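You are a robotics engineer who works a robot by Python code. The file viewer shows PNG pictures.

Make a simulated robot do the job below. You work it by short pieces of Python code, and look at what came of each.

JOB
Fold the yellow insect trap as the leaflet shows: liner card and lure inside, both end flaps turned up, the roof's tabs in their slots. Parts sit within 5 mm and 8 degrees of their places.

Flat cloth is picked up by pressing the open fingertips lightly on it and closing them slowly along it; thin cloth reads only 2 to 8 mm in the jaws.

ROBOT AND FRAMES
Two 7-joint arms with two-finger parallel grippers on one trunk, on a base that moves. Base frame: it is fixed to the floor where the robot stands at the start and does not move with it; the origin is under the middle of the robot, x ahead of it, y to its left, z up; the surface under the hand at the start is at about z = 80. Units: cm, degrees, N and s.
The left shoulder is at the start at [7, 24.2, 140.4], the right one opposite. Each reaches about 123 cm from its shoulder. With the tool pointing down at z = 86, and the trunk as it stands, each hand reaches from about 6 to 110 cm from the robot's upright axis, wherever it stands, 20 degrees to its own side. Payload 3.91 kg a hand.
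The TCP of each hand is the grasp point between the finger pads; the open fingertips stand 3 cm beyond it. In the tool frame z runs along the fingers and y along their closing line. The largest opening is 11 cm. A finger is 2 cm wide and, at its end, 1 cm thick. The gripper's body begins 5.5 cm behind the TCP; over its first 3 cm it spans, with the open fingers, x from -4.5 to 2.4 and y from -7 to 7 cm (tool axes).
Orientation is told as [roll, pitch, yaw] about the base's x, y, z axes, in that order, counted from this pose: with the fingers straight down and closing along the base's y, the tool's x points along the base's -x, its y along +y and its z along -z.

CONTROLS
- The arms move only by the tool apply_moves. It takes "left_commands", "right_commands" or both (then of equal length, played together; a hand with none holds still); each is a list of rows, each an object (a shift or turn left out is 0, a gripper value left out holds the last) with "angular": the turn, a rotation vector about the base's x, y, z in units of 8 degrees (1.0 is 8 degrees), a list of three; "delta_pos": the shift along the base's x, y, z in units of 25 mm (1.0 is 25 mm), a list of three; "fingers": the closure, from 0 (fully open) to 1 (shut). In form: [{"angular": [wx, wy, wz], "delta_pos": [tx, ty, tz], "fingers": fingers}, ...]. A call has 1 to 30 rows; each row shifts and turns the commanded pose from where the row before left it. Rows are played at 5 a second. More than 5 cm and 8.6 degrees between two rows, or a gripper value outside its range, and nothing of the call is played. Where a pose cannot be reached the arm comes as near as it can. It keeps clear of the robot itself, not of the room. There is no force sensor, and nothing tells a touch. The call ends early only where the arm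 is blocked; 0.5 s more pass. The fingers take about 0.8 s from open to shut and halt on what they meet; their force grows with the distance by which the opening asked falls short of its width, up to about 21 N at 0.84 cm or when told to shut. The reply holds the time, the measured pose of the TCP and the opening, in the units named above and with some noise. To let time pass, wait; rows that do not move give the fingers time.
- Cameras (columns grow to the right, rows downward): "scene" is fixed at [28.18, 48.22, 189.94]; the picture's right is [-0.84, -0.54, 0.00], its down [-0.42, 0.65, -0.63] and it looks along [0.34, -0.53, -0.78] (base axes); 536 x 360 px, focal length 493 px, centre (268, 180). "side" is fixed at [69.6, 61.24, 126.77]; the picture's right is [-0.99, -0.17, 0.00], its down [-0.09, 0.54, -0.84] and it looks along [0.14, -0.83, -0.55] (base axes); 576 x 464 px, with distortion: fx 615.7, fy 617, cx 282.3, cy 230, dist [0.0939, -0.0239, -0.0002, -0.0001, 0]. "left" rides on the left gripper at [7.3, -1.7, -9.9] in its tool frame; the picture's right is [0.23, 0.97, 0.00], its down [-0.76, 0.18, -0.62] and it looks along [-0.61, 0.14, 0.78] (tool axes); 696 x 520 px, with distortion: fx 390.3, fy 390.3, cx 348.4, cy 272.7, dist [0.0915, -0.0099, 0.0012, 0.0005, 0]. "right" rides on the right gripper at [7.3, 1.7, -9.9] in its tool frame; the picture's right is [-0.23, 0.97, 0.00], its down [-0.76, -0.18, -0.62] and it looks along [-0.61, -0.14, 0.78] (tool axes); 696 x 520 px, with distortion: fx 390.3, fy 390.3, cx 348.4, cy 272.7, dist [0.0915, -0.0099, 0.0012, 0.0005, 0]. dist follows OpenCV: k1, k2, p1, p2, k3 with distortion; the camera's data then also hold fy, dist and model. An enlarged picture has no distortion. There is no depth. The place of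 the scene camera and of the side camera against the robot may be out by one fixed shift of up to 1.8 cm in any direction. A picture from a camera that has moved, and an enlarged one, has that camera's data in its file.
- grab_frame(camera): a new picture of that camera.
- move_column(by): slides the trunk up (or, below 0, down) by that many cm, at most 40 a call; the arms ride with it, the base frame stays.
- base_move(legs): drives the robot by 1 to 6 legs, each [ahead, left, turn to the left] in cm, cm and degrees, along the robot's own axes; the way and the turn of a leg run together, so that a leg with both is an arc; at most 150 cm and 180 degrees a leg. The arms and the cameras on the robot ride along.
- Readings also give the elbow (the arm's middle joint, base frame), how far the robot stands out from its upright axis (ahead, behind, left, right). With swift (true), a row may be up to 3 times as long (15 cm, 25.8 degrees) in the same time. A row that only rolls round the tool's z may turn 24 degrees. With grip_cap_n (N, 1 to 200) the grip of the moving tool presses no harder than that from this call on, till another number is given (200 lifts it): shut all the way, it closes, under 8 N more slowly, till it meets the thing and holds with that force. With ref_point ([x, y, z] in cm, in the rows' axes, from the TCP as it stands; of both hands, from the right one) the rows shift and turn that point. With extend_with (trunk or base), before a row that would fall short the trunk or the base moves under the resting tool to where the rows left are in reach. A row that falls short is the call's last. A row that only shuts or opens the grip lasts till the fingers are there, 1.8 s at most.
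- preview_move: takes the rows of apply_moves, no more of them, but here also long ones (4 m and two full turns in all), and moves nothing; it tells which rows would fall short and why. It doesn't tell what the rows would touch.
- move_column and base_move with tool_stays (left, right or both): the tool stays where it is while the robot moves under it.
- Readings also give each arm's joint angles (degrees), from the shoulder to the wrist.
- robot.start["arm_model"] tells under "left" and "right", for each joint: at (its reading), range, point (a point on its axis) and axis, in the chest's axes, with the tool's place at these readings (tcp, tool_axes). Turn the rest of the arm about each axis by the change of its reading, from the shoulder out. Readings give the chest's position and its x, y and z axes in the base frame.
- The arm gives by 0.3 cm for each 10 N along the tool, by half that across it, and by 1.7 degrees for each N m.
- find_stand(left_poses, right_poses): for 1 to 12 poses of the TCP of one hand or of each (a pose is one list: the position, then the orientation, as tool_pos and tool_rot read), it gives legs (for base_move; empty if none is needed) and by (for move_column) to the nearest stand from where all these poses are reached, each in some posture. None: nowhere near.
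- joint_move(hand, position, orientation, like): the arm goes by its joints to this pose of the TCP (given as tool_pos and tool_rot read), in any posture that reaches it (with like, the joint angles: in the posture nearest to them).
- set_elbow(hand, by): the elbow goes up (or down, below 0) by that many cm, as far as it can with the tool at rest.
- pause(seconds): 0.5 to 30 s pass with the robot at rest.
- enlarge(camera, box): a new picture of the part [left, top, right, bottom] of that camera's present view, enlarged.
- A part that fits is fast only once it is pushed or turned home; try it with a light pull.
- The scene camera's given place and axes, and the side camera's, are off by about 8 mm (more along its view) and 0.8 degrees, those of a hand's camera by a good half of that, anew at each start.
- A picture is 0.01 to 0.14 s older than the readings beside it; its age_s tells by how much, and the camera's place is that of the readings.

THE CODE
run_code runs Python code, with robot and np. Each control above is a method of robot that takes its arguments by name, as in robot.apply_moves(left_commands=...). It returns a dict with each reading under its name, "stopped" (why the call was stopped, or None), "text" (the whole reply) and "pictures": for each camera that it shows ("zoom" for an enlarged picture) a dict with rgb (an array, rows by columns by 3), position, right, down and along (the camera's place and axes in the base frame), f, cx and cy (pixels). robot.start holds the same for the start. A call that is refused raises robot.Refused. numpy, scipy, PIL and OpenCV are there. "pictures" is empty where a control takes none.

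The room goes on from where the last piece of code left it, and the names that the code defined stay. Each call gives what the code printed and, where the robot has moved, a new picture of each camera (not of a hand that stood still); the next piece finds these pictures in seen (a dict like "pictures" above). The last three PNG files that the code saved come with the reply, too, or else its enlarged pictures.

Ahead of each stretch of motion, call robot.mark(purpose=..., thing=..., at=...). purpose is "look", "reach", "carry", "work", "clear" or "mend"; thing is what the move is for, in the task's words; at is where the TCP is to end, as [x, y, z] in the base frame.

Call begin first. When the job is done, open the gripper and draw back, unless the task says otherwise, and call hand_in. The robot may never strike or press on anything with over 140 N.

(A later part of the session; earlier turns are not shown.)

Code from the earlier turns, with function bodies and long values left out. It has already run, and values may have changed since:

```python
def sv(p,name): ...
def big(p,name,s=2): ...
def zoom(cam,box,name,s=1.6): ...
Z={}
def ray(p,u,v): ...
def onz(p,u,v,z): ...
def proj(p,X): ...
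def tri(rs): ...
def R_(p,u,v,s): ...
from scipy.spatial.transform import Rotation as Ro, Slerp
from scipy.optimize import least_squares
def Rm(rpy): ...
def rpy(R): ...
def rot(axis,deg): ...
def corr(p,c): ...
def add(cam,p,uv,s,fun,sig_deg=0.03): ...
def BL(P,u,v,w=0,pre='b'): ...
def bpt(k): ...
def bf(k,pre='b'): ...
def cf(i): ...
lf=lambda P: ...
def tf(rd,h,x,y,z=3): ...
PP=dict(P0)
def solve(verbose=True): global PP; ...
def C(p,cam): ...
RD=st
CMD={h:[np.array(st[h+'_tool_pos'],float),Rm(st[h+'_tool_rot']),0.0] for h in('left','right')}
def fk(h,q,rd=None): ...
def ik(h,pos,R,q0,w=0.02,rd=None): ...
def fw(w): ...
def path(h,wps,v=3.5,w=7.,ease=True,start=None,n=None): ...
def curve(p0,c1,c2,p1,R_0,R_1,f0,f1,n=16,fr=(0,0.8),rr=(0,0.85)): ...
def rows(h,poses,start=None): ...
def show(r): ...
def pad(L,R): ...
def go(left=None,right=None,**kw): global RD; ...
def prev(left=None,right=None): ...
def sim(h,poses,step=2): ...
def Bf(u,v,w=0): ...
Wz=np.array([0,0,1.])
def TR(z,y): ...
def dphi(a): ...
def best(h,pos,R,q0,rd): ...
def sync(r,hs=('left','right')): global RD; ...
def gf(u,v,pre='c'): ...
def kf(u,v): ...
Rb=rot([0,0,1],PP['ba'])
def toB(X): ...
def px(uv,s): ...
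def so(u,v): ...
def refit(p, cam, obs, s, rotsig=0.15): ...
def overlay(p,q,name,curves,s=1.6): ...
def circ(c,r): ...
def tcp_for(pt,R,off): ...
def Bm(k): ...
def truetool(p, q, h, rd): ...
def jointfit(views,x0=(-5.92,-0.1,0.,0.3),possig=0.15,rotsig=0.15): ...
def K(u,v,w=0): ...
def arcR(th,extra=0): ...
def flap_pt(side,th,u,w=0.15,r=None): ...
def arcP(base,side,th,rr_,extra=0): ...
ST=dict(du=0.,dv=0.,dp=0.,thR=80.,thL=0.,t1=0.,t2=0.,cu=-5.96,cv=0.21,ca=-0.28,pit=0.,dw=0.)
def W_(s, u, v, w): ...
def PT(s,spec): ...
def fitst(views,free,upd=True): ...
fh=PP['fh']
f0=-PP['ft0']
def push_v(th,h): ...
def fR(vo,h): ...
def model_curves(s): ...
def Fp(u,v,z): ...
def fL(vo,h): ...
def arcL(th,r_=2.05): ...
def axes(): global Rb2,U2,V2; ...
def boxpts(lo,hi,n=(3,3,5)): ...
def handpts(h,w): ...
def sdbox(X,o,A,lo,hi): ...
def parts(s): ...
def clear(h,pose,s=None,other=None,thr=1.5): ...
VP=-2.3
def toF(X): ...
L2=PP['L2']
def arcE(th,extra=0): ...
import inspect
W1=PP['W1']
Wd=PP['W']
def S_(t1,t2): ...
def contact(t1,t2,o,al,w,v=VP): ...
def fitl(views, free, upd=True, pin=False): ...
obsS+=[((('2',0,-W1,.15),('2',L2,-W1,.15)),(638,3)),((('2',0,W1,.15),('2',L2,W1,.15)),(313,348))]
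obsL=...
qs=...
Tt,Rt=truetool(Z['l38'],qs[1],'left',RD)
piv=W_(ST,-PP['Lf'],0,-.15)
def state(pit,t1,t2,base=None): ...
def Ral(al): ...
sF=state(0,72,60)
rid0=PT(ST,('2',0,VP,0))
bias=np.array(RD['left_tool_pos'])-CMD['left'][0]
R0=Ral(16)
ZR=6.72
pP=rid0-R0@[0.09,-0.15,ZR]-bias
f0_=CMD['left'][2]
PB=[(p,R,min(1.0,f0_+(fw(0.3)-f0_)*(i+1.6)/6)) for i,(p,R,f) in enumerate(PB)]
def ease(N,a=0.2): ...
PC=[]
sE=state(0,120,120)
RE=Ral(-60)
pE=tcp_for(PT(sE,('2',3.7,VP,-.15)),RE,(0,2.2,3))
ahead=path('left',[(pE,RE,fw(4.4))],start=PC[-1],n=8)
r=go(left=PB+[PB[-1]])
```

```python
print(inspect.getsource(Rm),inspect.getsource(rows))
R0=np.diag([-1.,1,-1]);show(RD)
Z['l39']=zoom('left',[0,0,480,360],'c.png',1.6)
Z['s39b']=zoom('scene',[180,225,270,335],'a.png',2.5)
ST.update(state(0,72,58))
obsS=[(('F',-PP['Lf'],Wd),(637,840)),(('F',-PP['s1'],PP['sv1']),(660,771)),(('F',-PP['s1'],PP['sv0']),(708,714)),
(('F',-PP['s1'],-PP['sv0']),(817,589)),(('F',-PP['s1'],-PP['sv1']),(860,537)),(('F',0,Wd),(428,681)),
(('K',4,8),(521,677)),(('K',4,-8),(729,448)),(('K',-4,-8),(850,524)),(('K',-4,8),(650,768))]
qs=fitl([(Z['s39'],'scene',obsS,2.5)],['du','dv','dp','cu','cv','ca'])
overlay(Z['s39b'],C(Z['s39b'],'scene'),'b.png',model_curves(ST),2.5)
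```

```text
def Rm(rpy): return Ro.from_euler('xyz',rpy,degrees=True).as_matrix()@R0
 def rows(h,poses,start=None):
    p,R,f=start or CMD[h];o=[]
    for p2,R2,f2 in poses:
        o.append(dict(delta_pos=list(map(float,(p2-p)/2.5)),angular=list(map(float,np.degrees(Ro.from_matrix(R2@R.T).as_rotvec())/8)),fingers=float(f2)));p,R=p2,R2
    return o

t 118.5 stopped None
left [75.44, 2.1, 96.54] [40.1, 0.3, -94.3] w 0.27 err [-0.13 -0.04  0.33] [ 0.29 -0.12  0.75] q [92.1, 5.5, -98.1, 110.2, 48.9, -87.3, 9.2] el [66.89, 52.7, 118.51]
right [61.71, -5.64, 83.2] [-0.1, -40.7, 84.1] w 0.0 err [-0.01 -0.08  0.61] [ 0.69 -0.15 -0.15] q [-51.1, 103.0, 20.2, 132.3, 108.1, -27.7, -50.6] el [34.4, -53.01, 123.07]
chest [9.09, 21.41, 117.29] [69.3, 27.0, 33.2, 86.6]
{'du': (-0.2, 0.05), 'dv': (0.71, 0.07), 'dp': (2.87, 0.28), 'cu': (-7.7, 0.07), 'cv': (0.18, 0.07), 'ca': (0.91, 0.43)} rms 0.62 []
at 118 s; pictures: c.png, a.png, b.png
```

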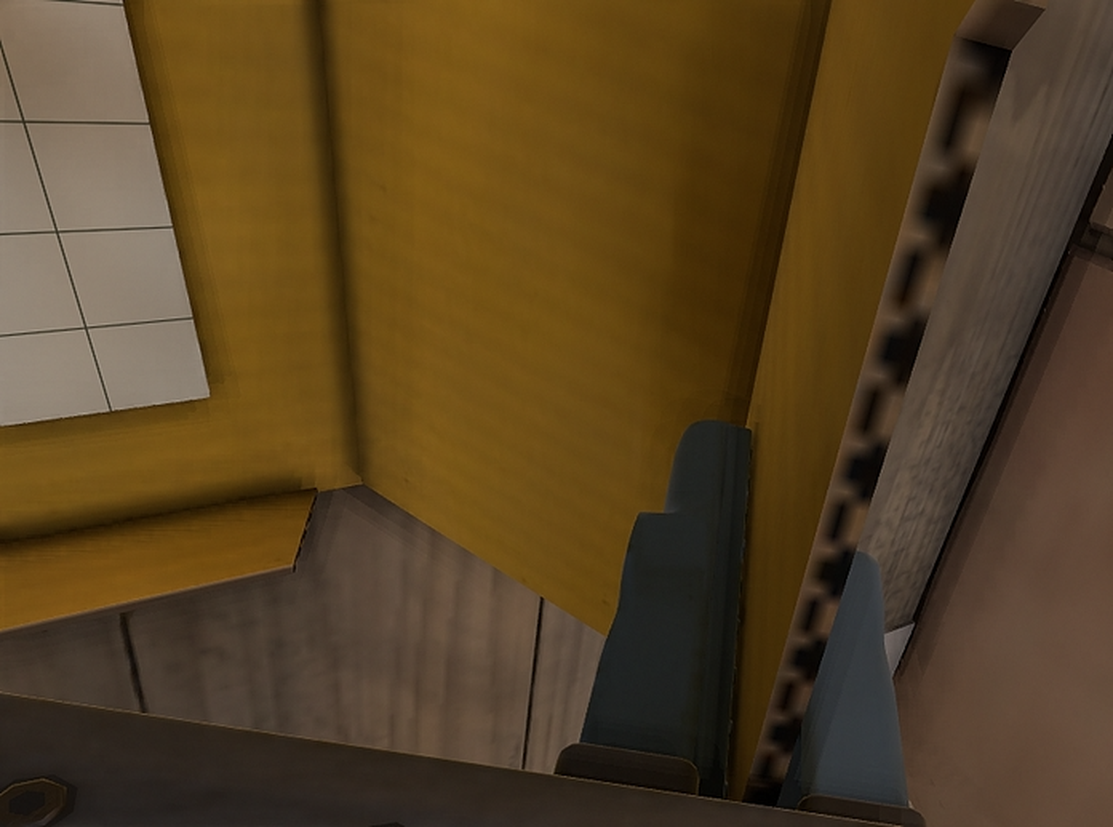

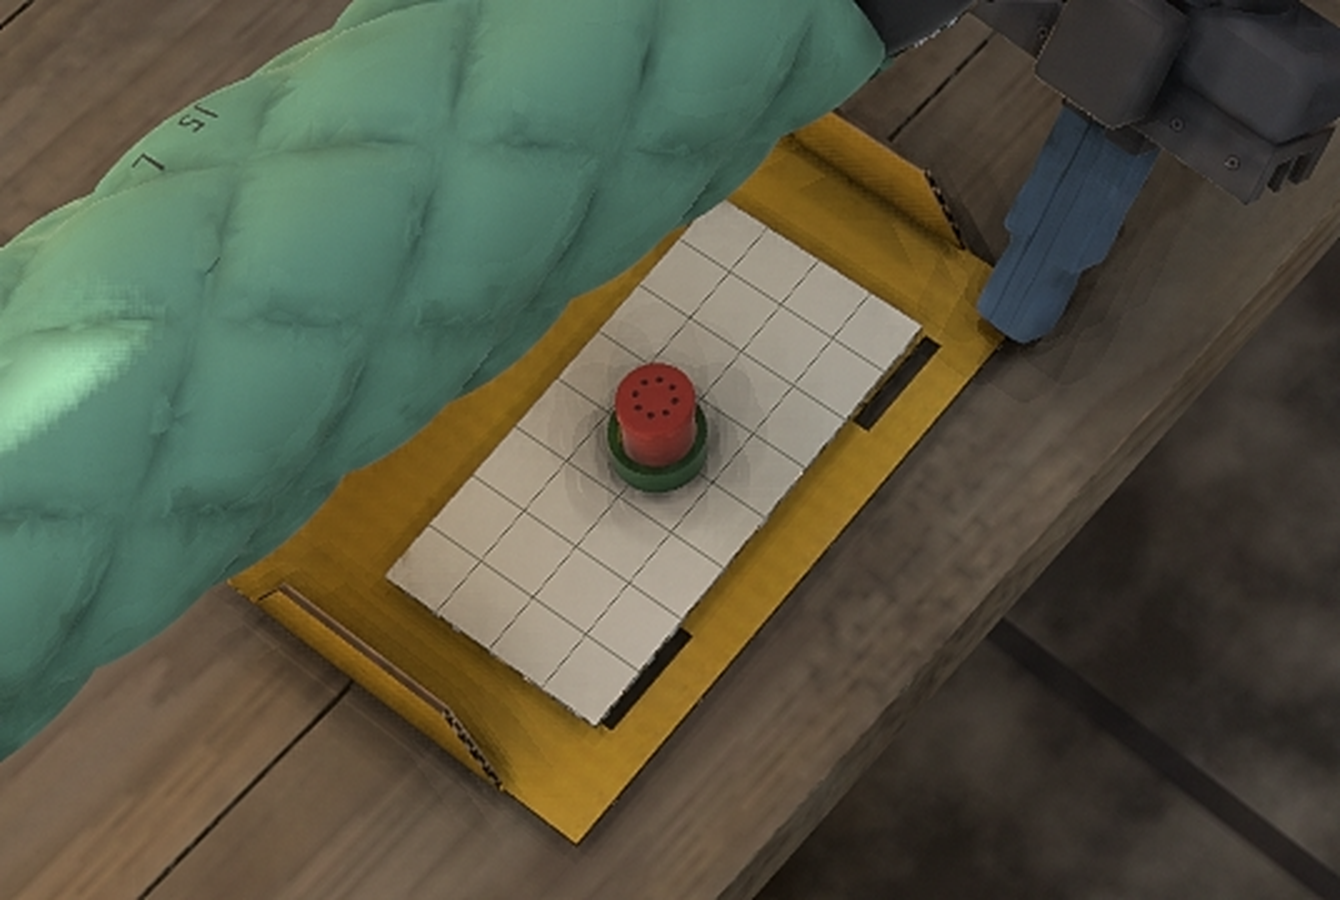

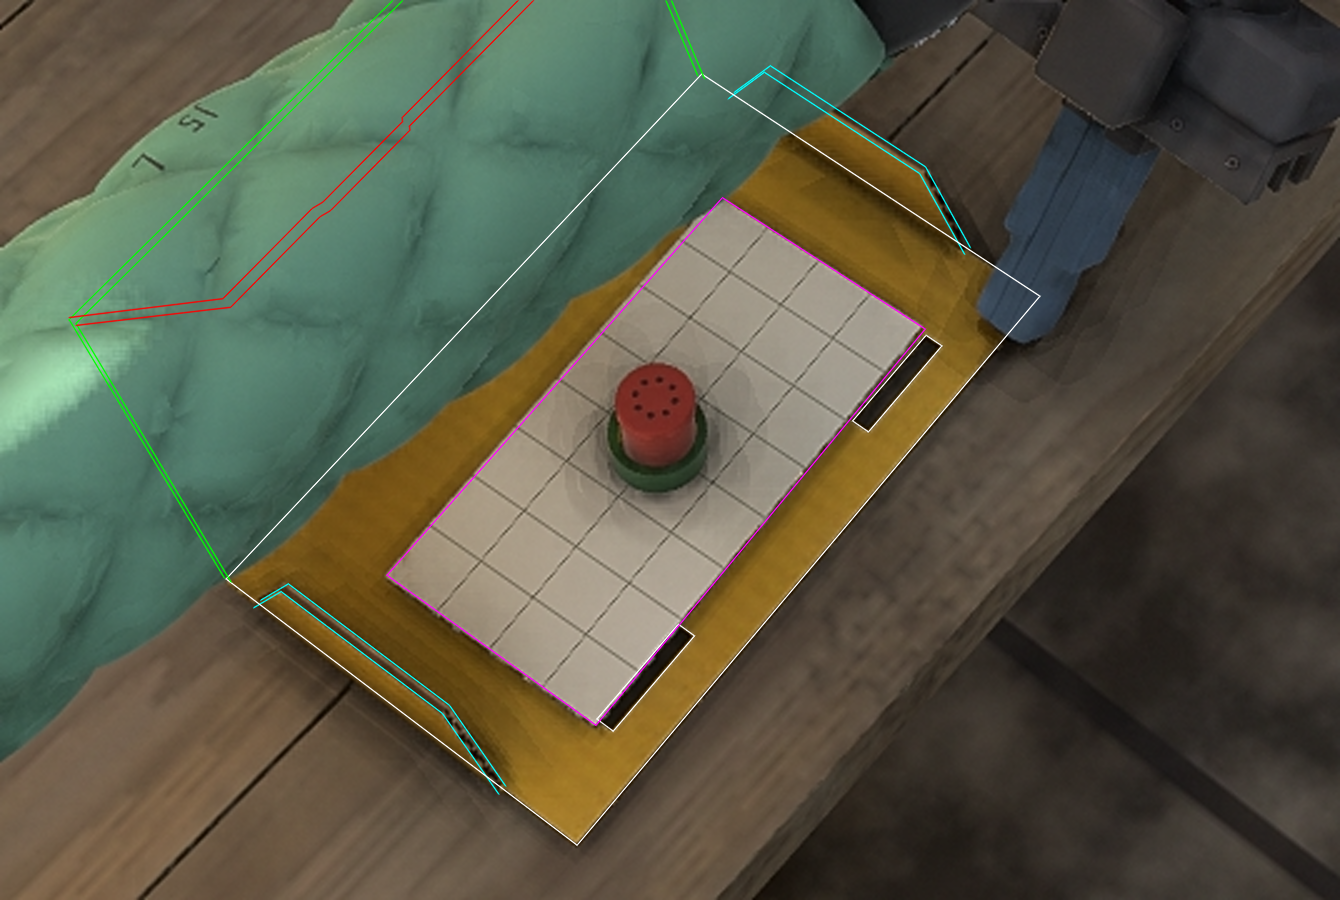

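```python
obsS=[(('F',-PP['Lf'],Wd),(577,842)),(('F',-PP['s1'],PP['sv1']),(614,729)),(('F',-PP['s1'],PP['sv0']),(692,636)),(('F',-PP['s0'],PP['sv0']),(678,627)),
(('F',-PP['s1'],-PP['sv0']),(867,431)),(('F',-PP['s1'],-PP['sv1']),(940,345)),(('F',-PP['s0'],-PP['sv1']),(926,336)),(('F',0,Wd),(228,580)),
(('K',4,8),(386,576)),(('K',-4,-8),(922,326)),(('K',-4,8),(596,724)),(('K',2,-8),(768,228)),(('K',0,-8),(818,260)),(('K',0,8),(489,649))]
obsL=[(('F',0,-Wd),(362,484)),(('K',4,-8),(208,397)),(('K',4,-6),(192,318)),(('K',4,-4),(172,227)),(('K',4,-2),(150,123)),(('K',2,-8),(111,410)),(('K',2,-6),(87,327)),(('K',2,-4),(56,231)),(('K',2,-2),(23,122)),
((('1',0,-W1,.15),('1',10,-W1,.15)),(606,635)),(('R',f0,fh,.15),(294,566)),(('2',L2,PP['tv0'],.15),(956,36)),(('2',L2,PP['tv0'],-.15),(1011,49)),((('2',L2,-3,.15),('2',L2,3,.15)),(760,750))]
qs=fitl([(Z['s39b'],'scene',obsS,2.5),(Z['l39'],'left',obsL,1.6)],['du','dv','dp','cu','cv','ca','t1','t2','pit','dw','thR'],pin=True)
overlay(Z['l39'],qs[1],'b.png',model_curves(ST),1.6)
Tt,Rt=truetool(Z['l39'],qs[1],'left',RD)
print('phi',ST['pit']+ST['t1']+ST['t2'])
for nm,sp in(('ridge',('2',0,VP,0)),('edge',('2',L2,VP,0)),('ridge+',('2',0,VP+10,0))):
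    print(nm,Rt.T@(PT(ST,sp)-Tt),Rm(RD['left_tool_rot']).T@(PT(ST,sp)-np.array(RD['left_tool_pos'])))
axes()
def circ(r,h,du=0,dv=0): return np.array([PT(ST,('K',du+r*np.cos(a),dv+r*np.sin(a),h)) for a in np.linspace(0,2*np.pi,40)])
overlay(Z['s39b'],qs[0],'a.png',[(circ(1.5,0),(255,255,255)),(circ(1.5,0.8),(0,255,255)),(circ(1.12,3.3),(255,255,0))],2.5)
print(CMD['right'],toF(CMD['right'][0]),toF(RD['right_tool_pos']))
```

```text
{'du': (-0.19, 0.04), 'dv': (0.68, 0.04), 'dp': (2.76, 0.12), 'cu': (-7.62, 0.02), 'cv': (0.2, 0.02), 'ca': (1.37, 0.15), 't1': (72.53, 0.48), 't2': (57.73, 0.6), 'pit': (-0.83, 0.35), 'dw': (-0.2, 0.08), 'thR': (87.58, 0.93)} rms 0.71 [array([-0.02,  0.32,  0.15,  0.5 ,  0.04,  0.14])]
phi 129.4310227097492
ridge [ 0.69 -0.18  7.14] [ 0.65 -0.09  6.97]
edge [ 0.76 -0.05 -4.64] [ 0.61  0.05 -4.81]
ridge+ [10.69 -0.32  7.2 ] [10.65 -0.21  6.94]
[array([61.72, -5.56, 82.59]), array([[-0.08, -0.99,  0.07],
       [-0.76,  0.1 ,  0.64],
       [-0.64,  0.  , -0.77]]), 1.0] [-13.87 -11.45   2.85] [-13.87 -11.52   3.45]
at 118 s; pictures: b.png, a.png
```

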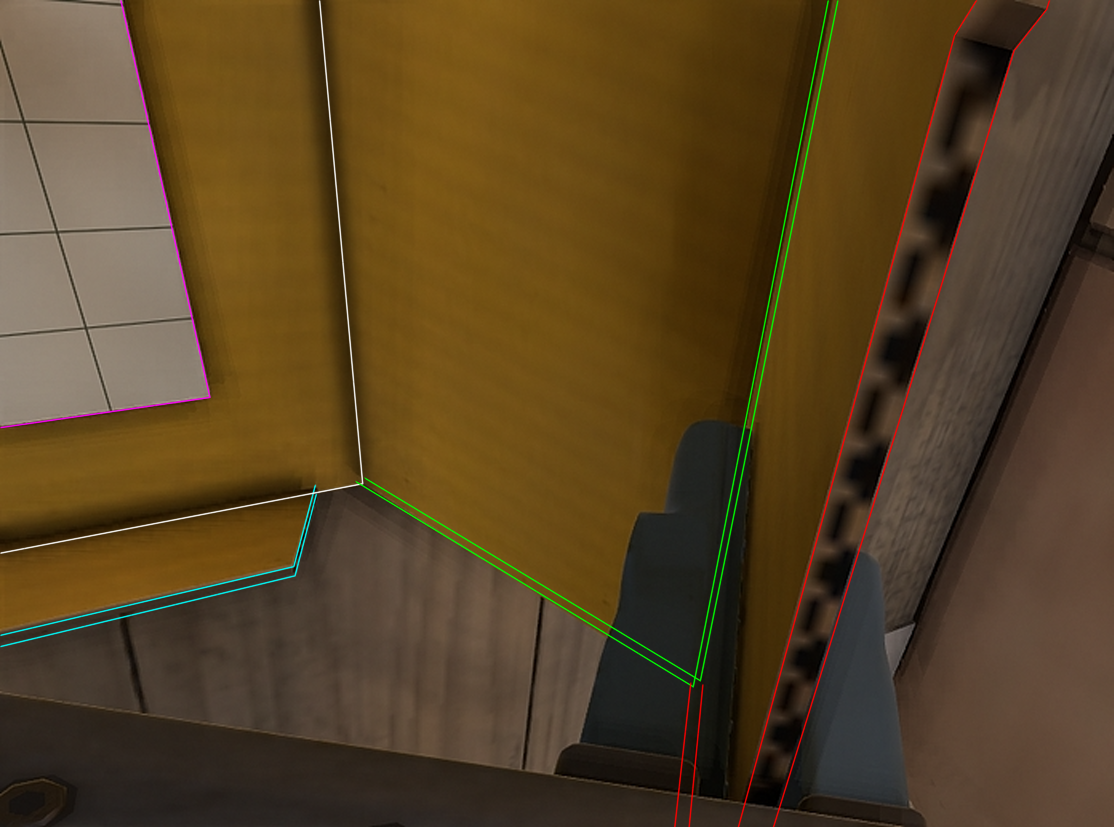

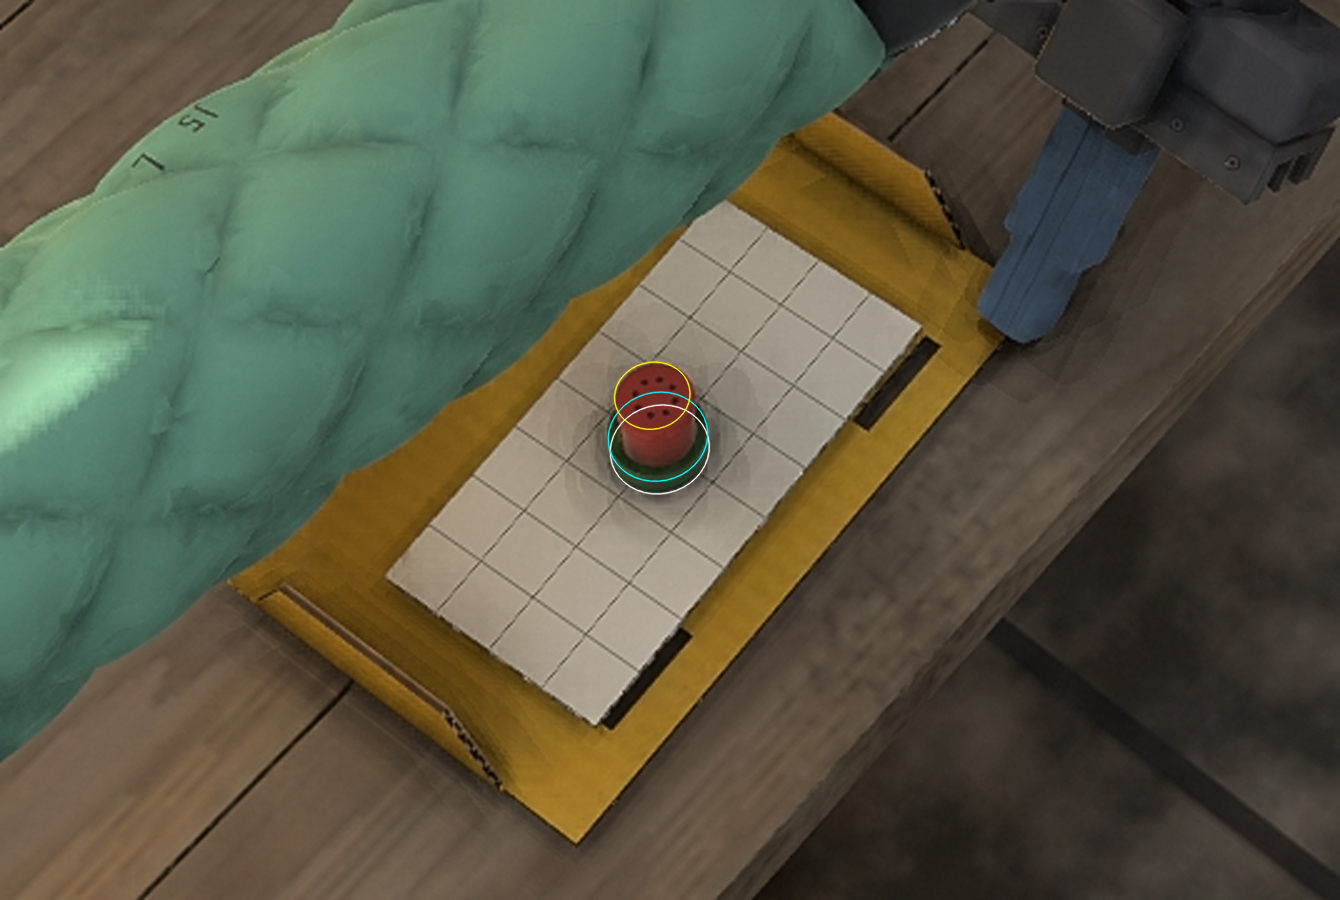

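```python
ST.update(pit=0.,dw=0.)
qs=fitl([(Z['s39b'],'scene',obsS,2.5),(Z['l39'],'left',obsL,1.6)],['du','dv','dp','cu','cv','ca','t1','t2','thR']);axes()
from scipy.interpolate import PchipInterpolator
def spl(h,wps,N,start=None,a=0.2,wt=None):
    p0,Rr,f0=start or CMD[h];Ps=np.array([p0]+[w[0] for w in wps]);Rs=[Rr]+[w[1] for w in wps];Fs=[f0]+[w[2] for w in wps]
    d=np.array(wt if wt is not None else np.linalg.norm(np.diff(Ps,axis=0),axis=1));s=np.concatenate([[0],np.cumsum(d)]);s/=s[-1]
    P=PchipInterpolator(s,Ps);sl=Slerp(s,Ro.from_matrix(np.array(Rs)))
    return [(P(t),sl(t).as_matrix(),float(np.interp(t,s,Fs))) for t in np.clip(ease(N,a),0,1)]
hold0=list(CMD['right'])
a=np.radians(40);zz=np.sin(a)*V2-np.cos(a)*Wz;Rh=np.stack([np.cross(-U2,zz),-U2,zz],1);print(Rh,hold0[1])
Rk=rot(Wz,-12)@Rh;nk=-Rk[:,1];hk=np.cross(Wz,nk)
def pushpose(cu,cv,z=83.7): p=Fp(cu,cv,z)-nk*(1.45+1.0)-hk*1.26;return p
pa=pushpose(ST['cu']-0.7,ST['cv']+0.05);pb=pushpose(-6.2,0.03)
PK=spl('right',[(hold0[0]+[0,0.1,1.3],hold0[1],1.),(Fp(-13.2,-6,84.3),rot(Wz,-7)@Rh,1.),(pushpose(ST['cu']-1.7,ST['cv']-0.4,83.9),Rk,1.),(pa,Rk,1.),(pb,Rk,1.)],16,wt=[1.5,2.2,2.4,1.4,3.0])
for P in PK:
    s=dict(ST);c=clear('right',P,s,other=CMD['left'],thr=2.0);print(toF(P[0]).round(1),{k:v for k,v in c.items() if 'table' not in k and 'card' not in k})
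sim('right',PK,5);print(robot.preview_move(right_commands=rows('right',PK))['text'])
```

```text
{'du': (-0.2, 0.04), 'dv': (0.72, 0.04), 'dp': (2.85, 0.12), 'cu': (-7.62, 0.02), 'cv': (0.19, 0.02), 'ca': (1.34, 0.14), 't1': (71.86, 0.39), 't2': (57.88, 0.59), 'thR': (87.66, 0.93)} rms 0.77 [array([0.02, 0.4 , 0.03, 0.49, 0.15, 0.19])]
[[-0.05 -1.    0.04]
 [-0.76  0.06  0.64]
 [-0.64 -0.   -0.77]] [[-0.08 -0.99  0.07]
 [-0.76  0.1   0.64]
 [-0.64  0.   -0.77]]
[-13.9 -11.5   2.8] {'hands': 9.3}
[-13.9 -11.4   3.2] {'hands': 9.0}
[-13.9 -11.4   3.8] {'hands': 8.7}
[-13.8 -10.9   4.1] {'hands': 8.2}
[-13.6  -8.7   4.3] {'hands': 6.3}
[-13.2  -6.2   4.4] {'hands': 4.4}
[-12.9  -4.2   4.3] {'hands': 3.1}
[-12.5  -2.1   4.1] {'hands': 1.9}
[-12.   -0.9   4. ] {'hands': 1.2}
[-11.4  -0.6   3.8] {'hands': 0.8}
[-10.8  -0.5   3.8] {'f-:lure': 1.84, 'hands': 0.6}
[-10.2  -0.4   3.8] {'f-:lure': 1.26, 'hands': 0.8}
[-9.7 -0.5  3.8] {'f+:lure': 1.77, 'f-:lure': 0.71, 'hands': 0.7}
[-9.2 -0.6  3.8] {'f+:lure': 1.31, 'f-:lure': 0.29, 'hands': 0.9}
[-8.9 -0.7  3.8] {'f+:lure': 1.03, 'f-:lure': 0.02, 'hands': 0.8}
[-8.9 -0.7  3.8] {'f+:lure': 0.93, 'f-:lure': -0.07, 'hands': 0.8}
0 [61.72 -5.56 82.74] [-54. 105.  22. 130. 111. -27. -53.] 0.0 el [ 35.73 -52.52 123.42]
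5 [62.68 -0.37 84.3 ] [-54. 116.  20. 133. 102. -16. -34.] 0.02 el [ 42.8  -48.19 129.05]
10 [65.44  5.22 83.7 ] [-64. 121.  32. 132.  73. -16.   3.] 0.0 el [ 48.35 -45.08 127.09]
15 [67.39  4.87 83.7 ] [-63. 123.  30. 130.  80. -13.  -3.] 0.0 el [ 49.41 -43.9  128.6 ]
every row is in reach
at 118 s; pictures: scene, side
```

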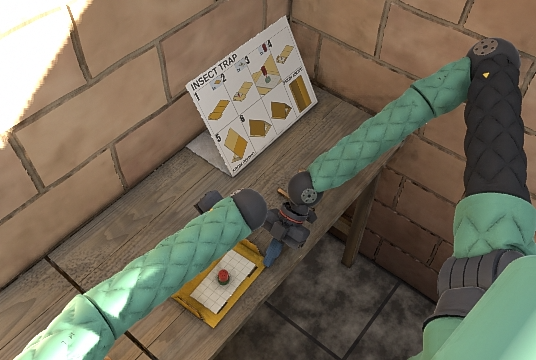

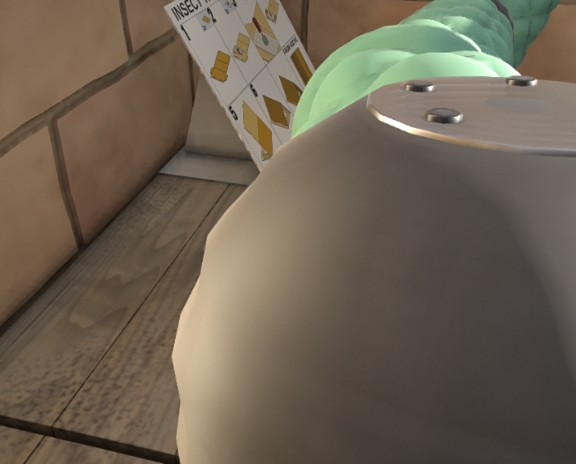

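```python
from scipy.spatial import cKDTree
def hh(pr,pl):
    A={k:v@pr[1].T+pr[0] for k,v in handpts('right',11*(1-pr[2])).items()};B={k:v@pl[1].T+pl[0] for k,v in handpts('left',11*(1-pl[2])).items()}
    o={a+'|'+b:round(float(cKDTree(A[a]).query(B[b])[0].min()),1) for a in A for b in B};return {k:v for k,v in o.items() if v<3.2}
def Rlean(le,yw): a=np.radians(le);zz=np.sin(a)*V2-np.cos(a)*Wz;return rot(Wz,yw)@np.stack([np.cross(-U2,zz),-U2,zz],1)
def pushpose(cu,cv,R,le,dz=0.):
    a=np.radians(le);nk=-R[:,1];hk=np.cross(Wz,nk);z=80.25+0.5+3*np.cos(a)+np.sin(a)+dz
    return Fp(cu,cv,z)-nk*2.45-hk*(3*np.sin(a)-np.cos(a)+0.15)
Lnow=(np.array(RD['left_tool_pos']),Rm(RD['left_tool_rot']),1.)
for le,yw in((40,-12),(47,-12),(50,-12),(47,0),(50,0),(50,-20)):
    R=Rlean(le,yw)
    for cu in(-8,-6):
        P=(pushpose(cu,0,R,le),R,1.);print(le,yw,toF(P[0]).round(1),hh(P,Lnow),{k:v for k,v in clear('right',P,ST,thr=2.5).items() if k[0]!='f' or 'flap' in k})
```

```text
40 -12 [-10.7  -0.8   3.7] {'body|body': 0.9, 'wrist|body': 2.2} {}
40 -12 [-8.7 -0.8  3.7] {'body|body': 1.0, 'wrist|body': 1.6} {'wrist:p2': 2.29}
47 -12 [-10.7  -1.1   3.6] {'body|body': 2.2} {'cam:table': 2.37}
47 -12 [-8.7 -1.1  3.6] {'body|body': 1.9} {'cam:flapR': 2.05, 'cam:table': 2.37}
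50 -12 [-10.8  -1.3   3.5] {'body|body': 3.0} {'cam:table': 1.57}
50 -12 [-8.8 -1.3  3.5] {'body|body': 2.7} {'cam:flapR': 1.8, 'cam:table': 1.57}
47 0 [-10.4  -1.7   3.6] {'body|body': 2.4} {'cam:flapR': 2.49, 'cam:table': 2.37}
47 0 [-8.4 -1.7  3.6] {'body|body': 2.4} {'cam:flapR': 2.48, 'cam:table': 2.37, 'wrist:p2': 1.82}
50 0 [-10.5  -1.8   3.5] {} {'cam:flapR': 2.12, 'cam:table': 1.57}
50 0 [-8.5 -1.8  3.5] {'body|body': 3.1} {'cam:flapR': 2.11, 'cam:table': 1.57}
50 -20 [-10.9  -0.9   3.5] {'body|body': 3.0} {'cam:table': 1.57}
50 -20 [-8.9 -0.9  3.5] {'body|body': 2.5} {'cam:table': 1.57}
at 118 s; pictures: none, as the robot has not moved
```

```python
LE=48;Rk=Rlean(LE,-4);pp=lambda cu,cv,dz=0:pushpose(cu,cv,Rk,LE,dz)
PK=spl('right',[(hold0[0]+[0,0.1,1.3],hold0[1],1.),(Fp(-13.2,-6.3,84.25),Rlean(46,-4),1.),(pp(ST['cu']-1.7,ST['cv']-0.3,0.25),Rk,1.),(pp(ST['cu']-0.6,ST['cv']+0.03),Rk,1.),(pp(-6.25,0.03),Rk,1.)],16,wt=[1.5,2.2,2.4,1.4,3.0])
for P in PK[2::2]: print(toF(P[0]).round(1),hh(P,Lnow),{k:v for k,v in clear('right',P,ST,thr=2.0).items() if k[0]!='f' or 'flap' in k})
sim('right',PK,5);t=robot.preview_move(right_commands=rows('right',PK))['text'];print(t)
if 'every row' in t:
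    robot.mark(purpose='mend',thing='liner card',at=PK[-1][0].round(1).tolist())
    go(right=PK);RD40=RD
    Z['s40']=zoom('scene',[180,225,270,335],'a.png',2.5)
    Z['l40']=zoom('left',[0,0,480,360],'b.png',1.6)
```

```text
[-13.9 -11.4   3.8] {} {}
[-13.6  -8.8   4.2] {} {}
[-12.9  -4.6   4.2] {} {}
[-11.9  -1.7   3.8] {'body|body': 2.6} {}
[-10.6  -1.3   3.6] {'body|body': 2.4} {}
[-9.5 -1.3  3.6] {'body|body': 2.3} {}
[-8.9 -1.5  3.6] {'body|body': 2.4} {}
0 [61.72 -5.56 82.74] [-54. 105.  22. 130. 111. -27. -53.] 0.0 el [ 35.72 -52.52 123.42]
5 [62.66 -0.65 84.25] [-60. 109.  28. 131. 116. -19. -53.] 0.0 el [ 39.6  -50.79 124.16]
10 [65.58  4.37 83.5 ] [-66. 118.  32. 129. 123. -12. -56.] 0.01 el [ 46.67 -46.62 125.31]
15 [67.38  4.06 83.5 ] [-66. 119.  33. 126. 131. -13. -63.] 0.0 el [ 47.32 -46.12 125.64]
every row is in reach
t 122.8 stopped None
left [75.49, 2.33, 96.4] [39.8, -0.1, -95.1] w 0.27 err [-0.08  0.19  0.19] [-0.08  0.21 -0.05] q [91.9, 5.9, -98.1, 110.6, 48.6, -86.4, 8.7] el [66.81, 52.92, 118.72]
right [67.48, 3.93, 83.46] [0.2, -48.3, 82.0] w 0.0 err [ 0.1  -0.13 -0.04] [ 0.32  0.09 -0.31] q [-64.9, 117.6, 32.0, 128.2, 126.0, -12.3, -58.2] el [47.23, -46.25, 125.91]
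chest [9.42, 21.3, 117.2] [69.5, 27.0, 33.7, 81.6]
at 123 s; pictures: scene, right, side, a.png, b.png
```

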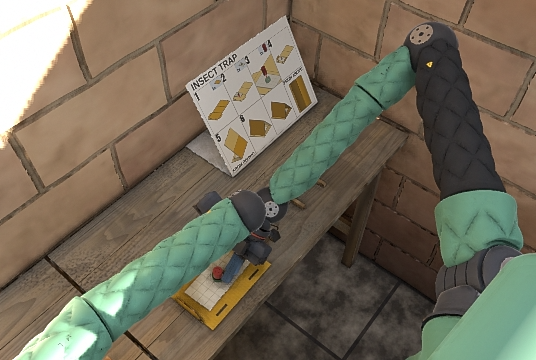

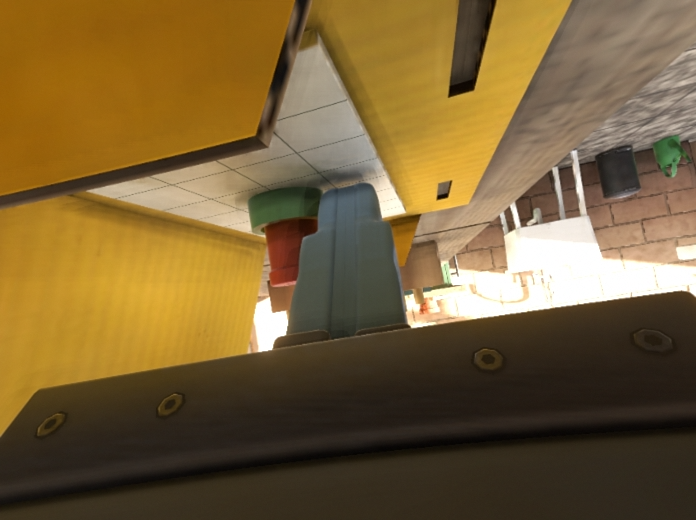

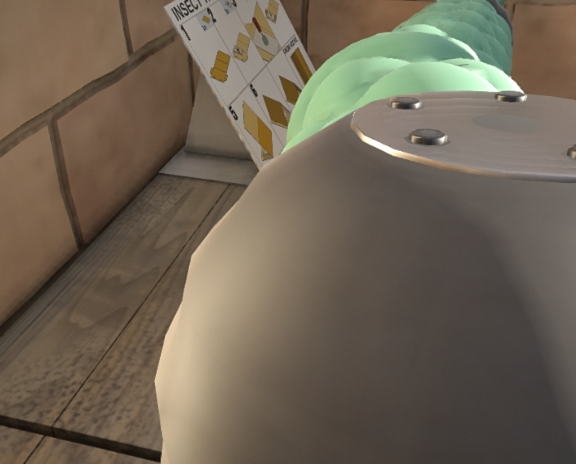

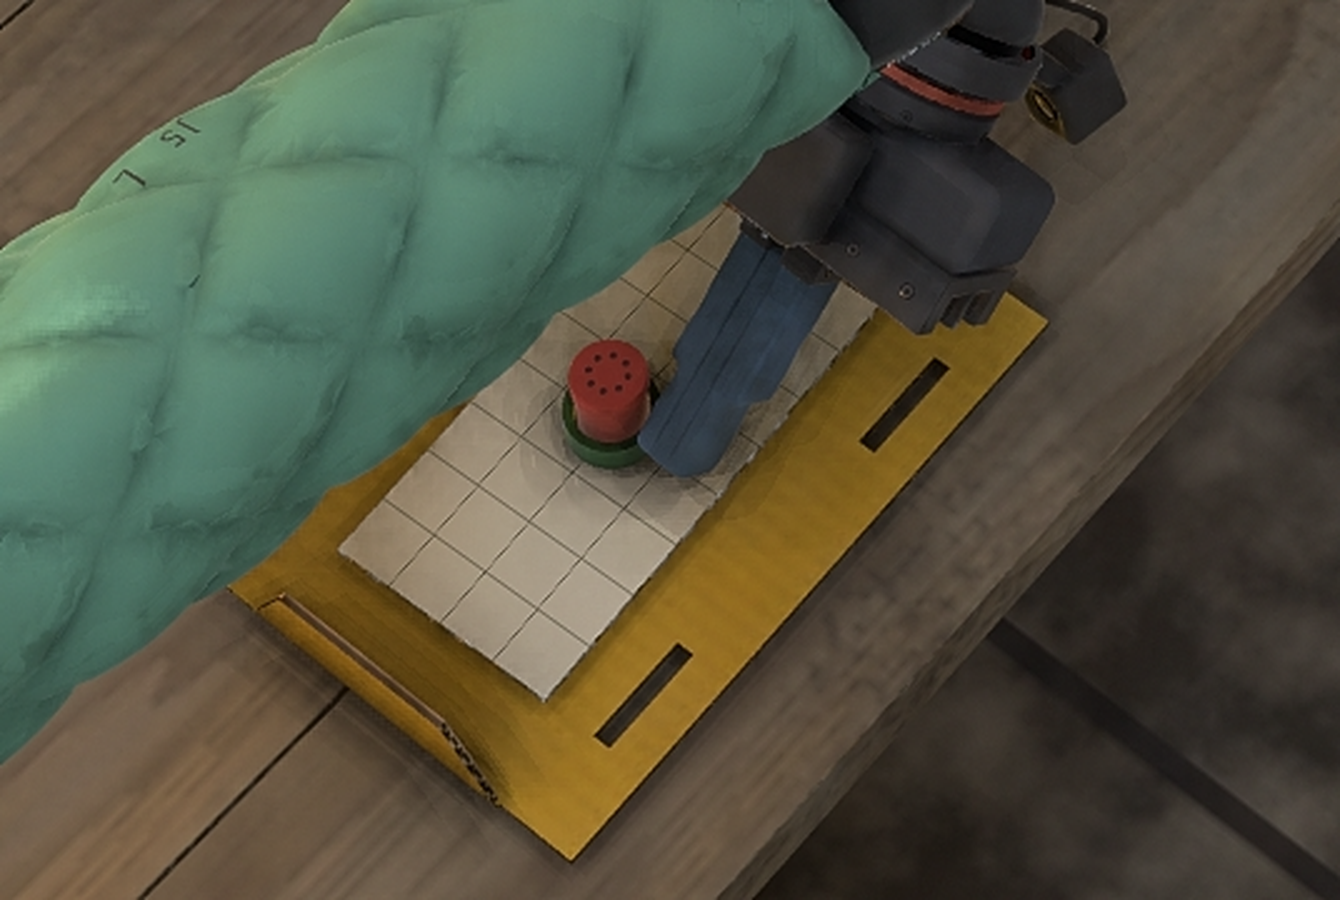

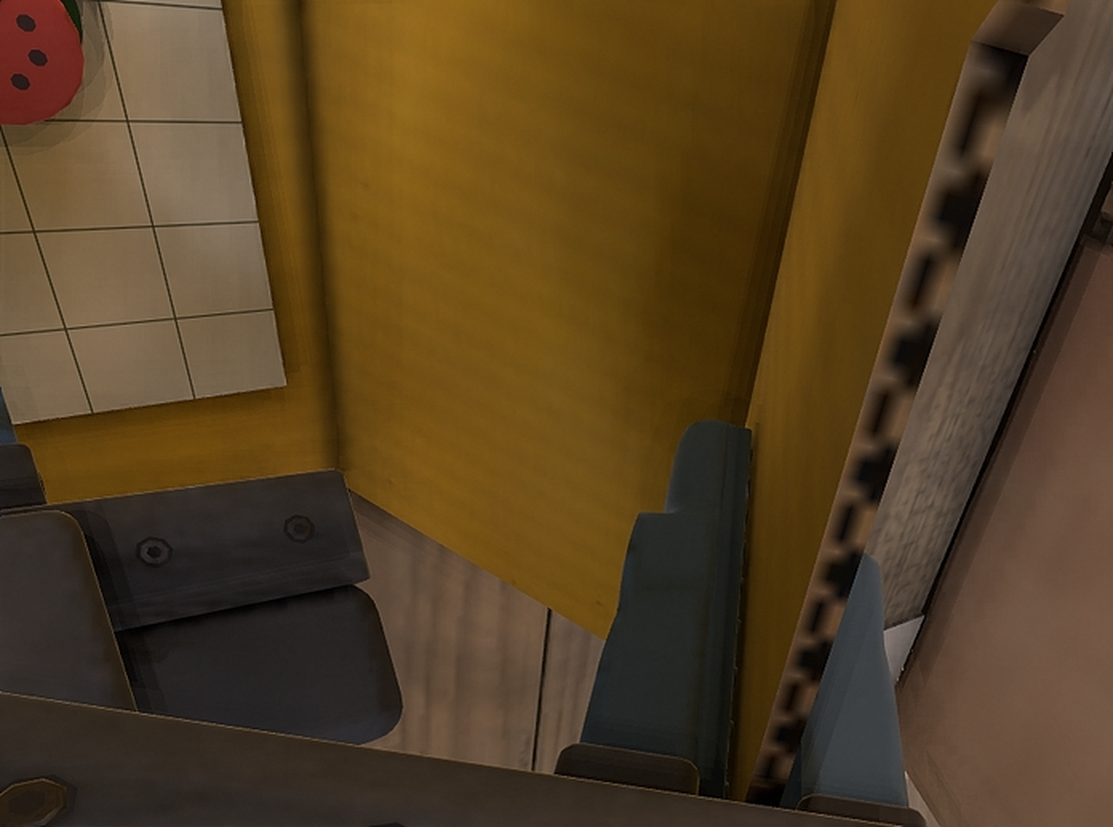

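```python
obsS=[(('F',-PP['Lf'],Wd),(570,860)),(('F',-PP['Lf'],-Wd),(1048,320)),(('F',-PP['s1'],PP['sv1']),(608,746)),(('F',-PP['s0'],PP['sv1']),(594,736)),(('F',-PP['s1'],PP['sv0']),(692,653)),(('F',-PP['s0'],PP['sv0']),(678,643)),
(('F',-PP['s1'],-PP['sv0']),(873,451)),(('F',-PP['s0'],-PP['sv0']),(860,442)),(('F',-PP['s1'],-PP['sv1']),(949,367)),(('F',-PP['s0'],-PP['sv1']),(936,358)),(('F',0,Wd),(228,588)),
(('K',4,8),(338,550)),(('K',-4,8),(546,699)),(('K',2,8),(389,587)),(('K',0,8),(440,623)),(('K',-2,8),(492,660)),(('K',0,6),(485,573)),(('K',0,4),(528,523))]
obsL=[(('K',4,-8),(286,385)),(('K',4,-6),(274,309)),(('K',4,-4),(259,221)),(('K',4,-2),(243,121)),(('K',2,-8),(194,398)),(('K',2,-6),(176,318)),(('K',2,-4),(153,226)),(('K',2,-2),(128,121)),(('K',0,-8),(92,412)),(('K',0,-6),(65,328)),(('K',0,-4),(35,230)),
((('1',0,-W1,.15),('1',10,-W1,.15)),(605,640)),((('1',0,-W1,.15),('1',10,-W1,.15)),(352,491)),((('F',0,-8),('F',0,0)),(303,3)),((('F',0,-8),('F',0,0)),(340,460)),(('2',L2,PP['tv0'],.15),(972,40)),(('2',L2,PP['tv0'],-.15),(1029,54))]
qs=fitl([(Z['s40'],'scene',obsS,2.5),(Z['l40'],'left',obsL,1.6)],['du','dv','dp','cu','cv','ca','t1','t2','pit','dw'],pin=True)
overlay(Z['s40'],qs[0],'a.png',model_curves(ST),2.5)
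Tt,Rt=truetool(Z['l40'],qs[1],'left',RD)
for nm,sp in(('ridge',('2',0,VP,0)),('edge',('2',L2,VP,0)),('ridge+',('2',0,VP+10,0))):
    print(nm,Rt.T@(PT(ST,sp)-Tt),Rm(RD['left_tool_rot']).T@(PT(ST,sp)-np.array(RD['left_tool_pos'])))
_=fitl([(Z['s40'],'scene',obsS,2.5)],['du','dv','dp','cu','cv','ca','pit','dw'],pin=True,upd=False)
```

```text
{'du': (-0.67, 0.04), 'dv': (0.82, 0.04), 'dp': (1.28, 0.12), 'cu': (-5.55, 0.02), 'cv': (0.12, 0.02), 'ca': (2.18, 0.14), 't1': (69.61, 0.58), 't2': (61.07, 0.62), 'pit': (-0.86, 0.38), 'dw': (-0.2, 0.09)} rms 0.64 [array([-0.12,  0.24,  0.23,  0.5 ,  0.12, -0.11])]
ridge [ 0.67 -0.09  7.01] [ 0.57 -0.09  7.02]
edge [ 0.75 -0.11 -4.77] [ 0.56 -0.1  -4.76]
ridge+ [10.67 -0.04  7.08] [10.57 -0.08  7.01]
{'du': (-0.66, 0.04), 'dv': (0.8, 0.05), 'dp': (1.31, 0.14), 'cu': (-5.53, 0.07), 'cv': (0.14, 0.03), 'ca': (2.36, 0.49), 'pit': (-0.93, 0.58), 'dw': (-0.22, 0.14)} rms 0.39 []
at 123 s; pictures: a.png
```

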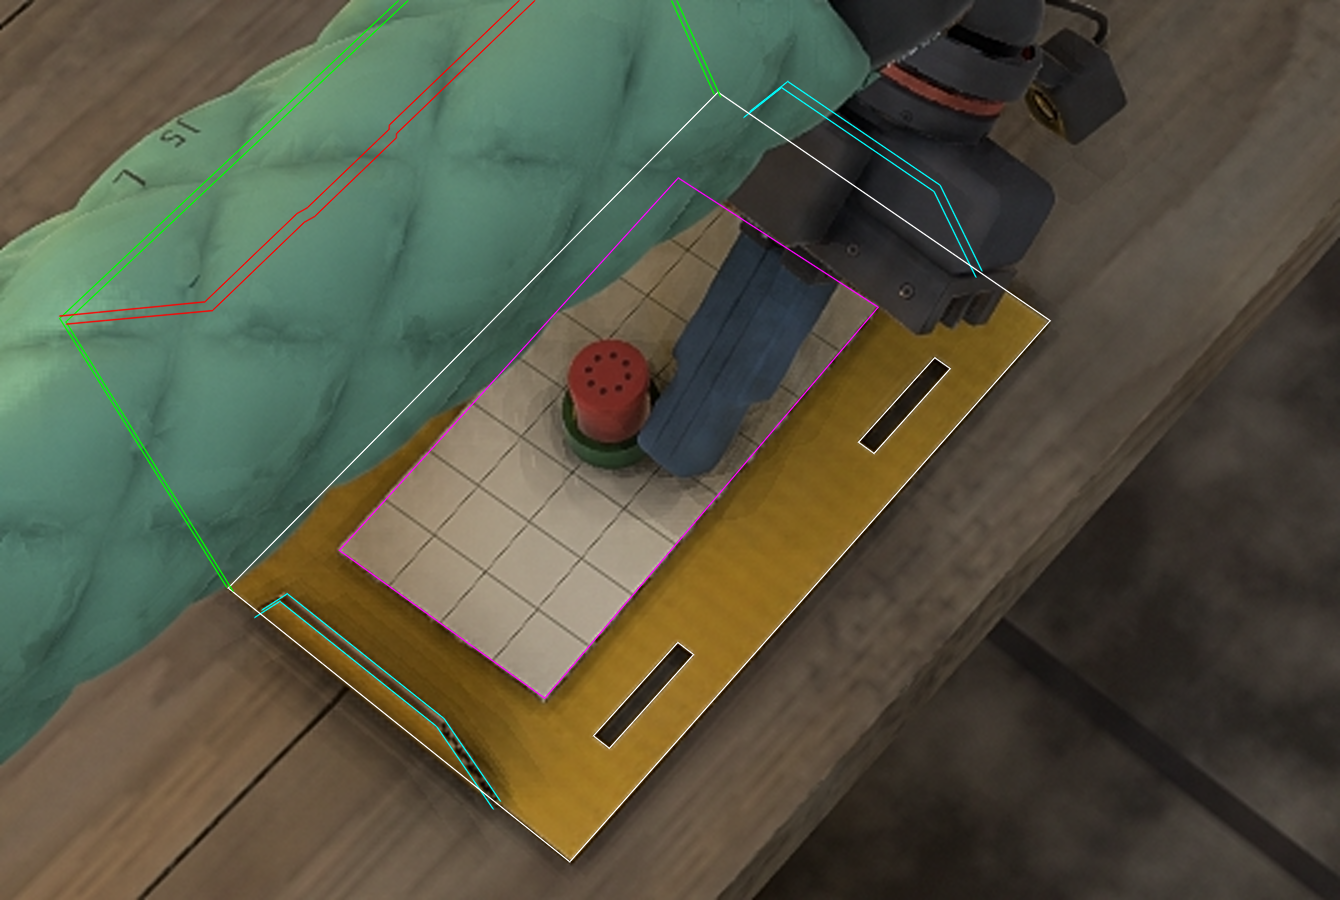

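```python
ST.update(pit=0.,dw=0.)
qs=fitl([(Z['s40'],'scene',obsS,2.5),(Z['l40'],'left',obsL,1.6)],['du','dv','dp','cu','cv','ca','t1','t2']);axes()
p,Rr,_=CMD['right'];cp=p+Rr@[1,0,3]
def dragp(d,z,yw): Q=rot(Wz,yw);return (cp-U2*d+Wz*z+Q@(p-cp),Q@Rr,1.)
PDg=[dragp(0.03,-0.15,0),dragp(0.05,-0.25,0),dragp(0.12,-0.25,-0.3),dragp(0.28,-0.25,-1),dragp(0.45,-0.25,-1.6),dragp(0.55,-0.25,-2)]
robot.mark(purpose='mend',thing='liner card',at=PDg[-1][0].round(1).tolist())
go(right=PDg);RD41=RD
Z['s41']=zoom('scene',[180,225,270,335],'a.png',2.5)
Z['l41']=zoom('left',[0,0,480,360],'b.png',1.6)
```

```text
{'du': (-0.68, 0.04), 'dv': (0.85, 0.04), 'dp': (1.38, 0.11), 'cu': (-5.54, 0.02), 'cv': (0.12, 0.02), 'ca': (2.28, 0.13), 't1': (68.71, 0.42), 't2': (61.38, 0.61)} rms 0.69 [array([-0.06,  0.32,  0.12,  0.53,  0.22, -0.07])]
t 124.3 stopped None
left [75.48, 2.33, 96.38] [39.8, -0.1, -95.1] w 0.27 err [-0.09  0.19  0.17] [-0.08  0.21 -0.05] q [91.9, 5.9, -98.1, 110.6, 48.6, -86.4, 8.7] el [66.81, 52.92, 118.72]
right [66.64, 4.02, 83.41] [0.3, -48.3, 80.0] w 0.0 err [-0.14 -0.1   0.16] [ 0.33  0.15 -0.23] q [-62.8, 119.0, 28.3, 129.5, 124.9, -8.3, -55.7] el [47.51, -45.58, 127.45]
chest [9.4, 21.32, 117.2] [69.5, 27.0, 33.7, 81.1]
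at 124 s; pictures: scene, right, side, a.png, b.png
```

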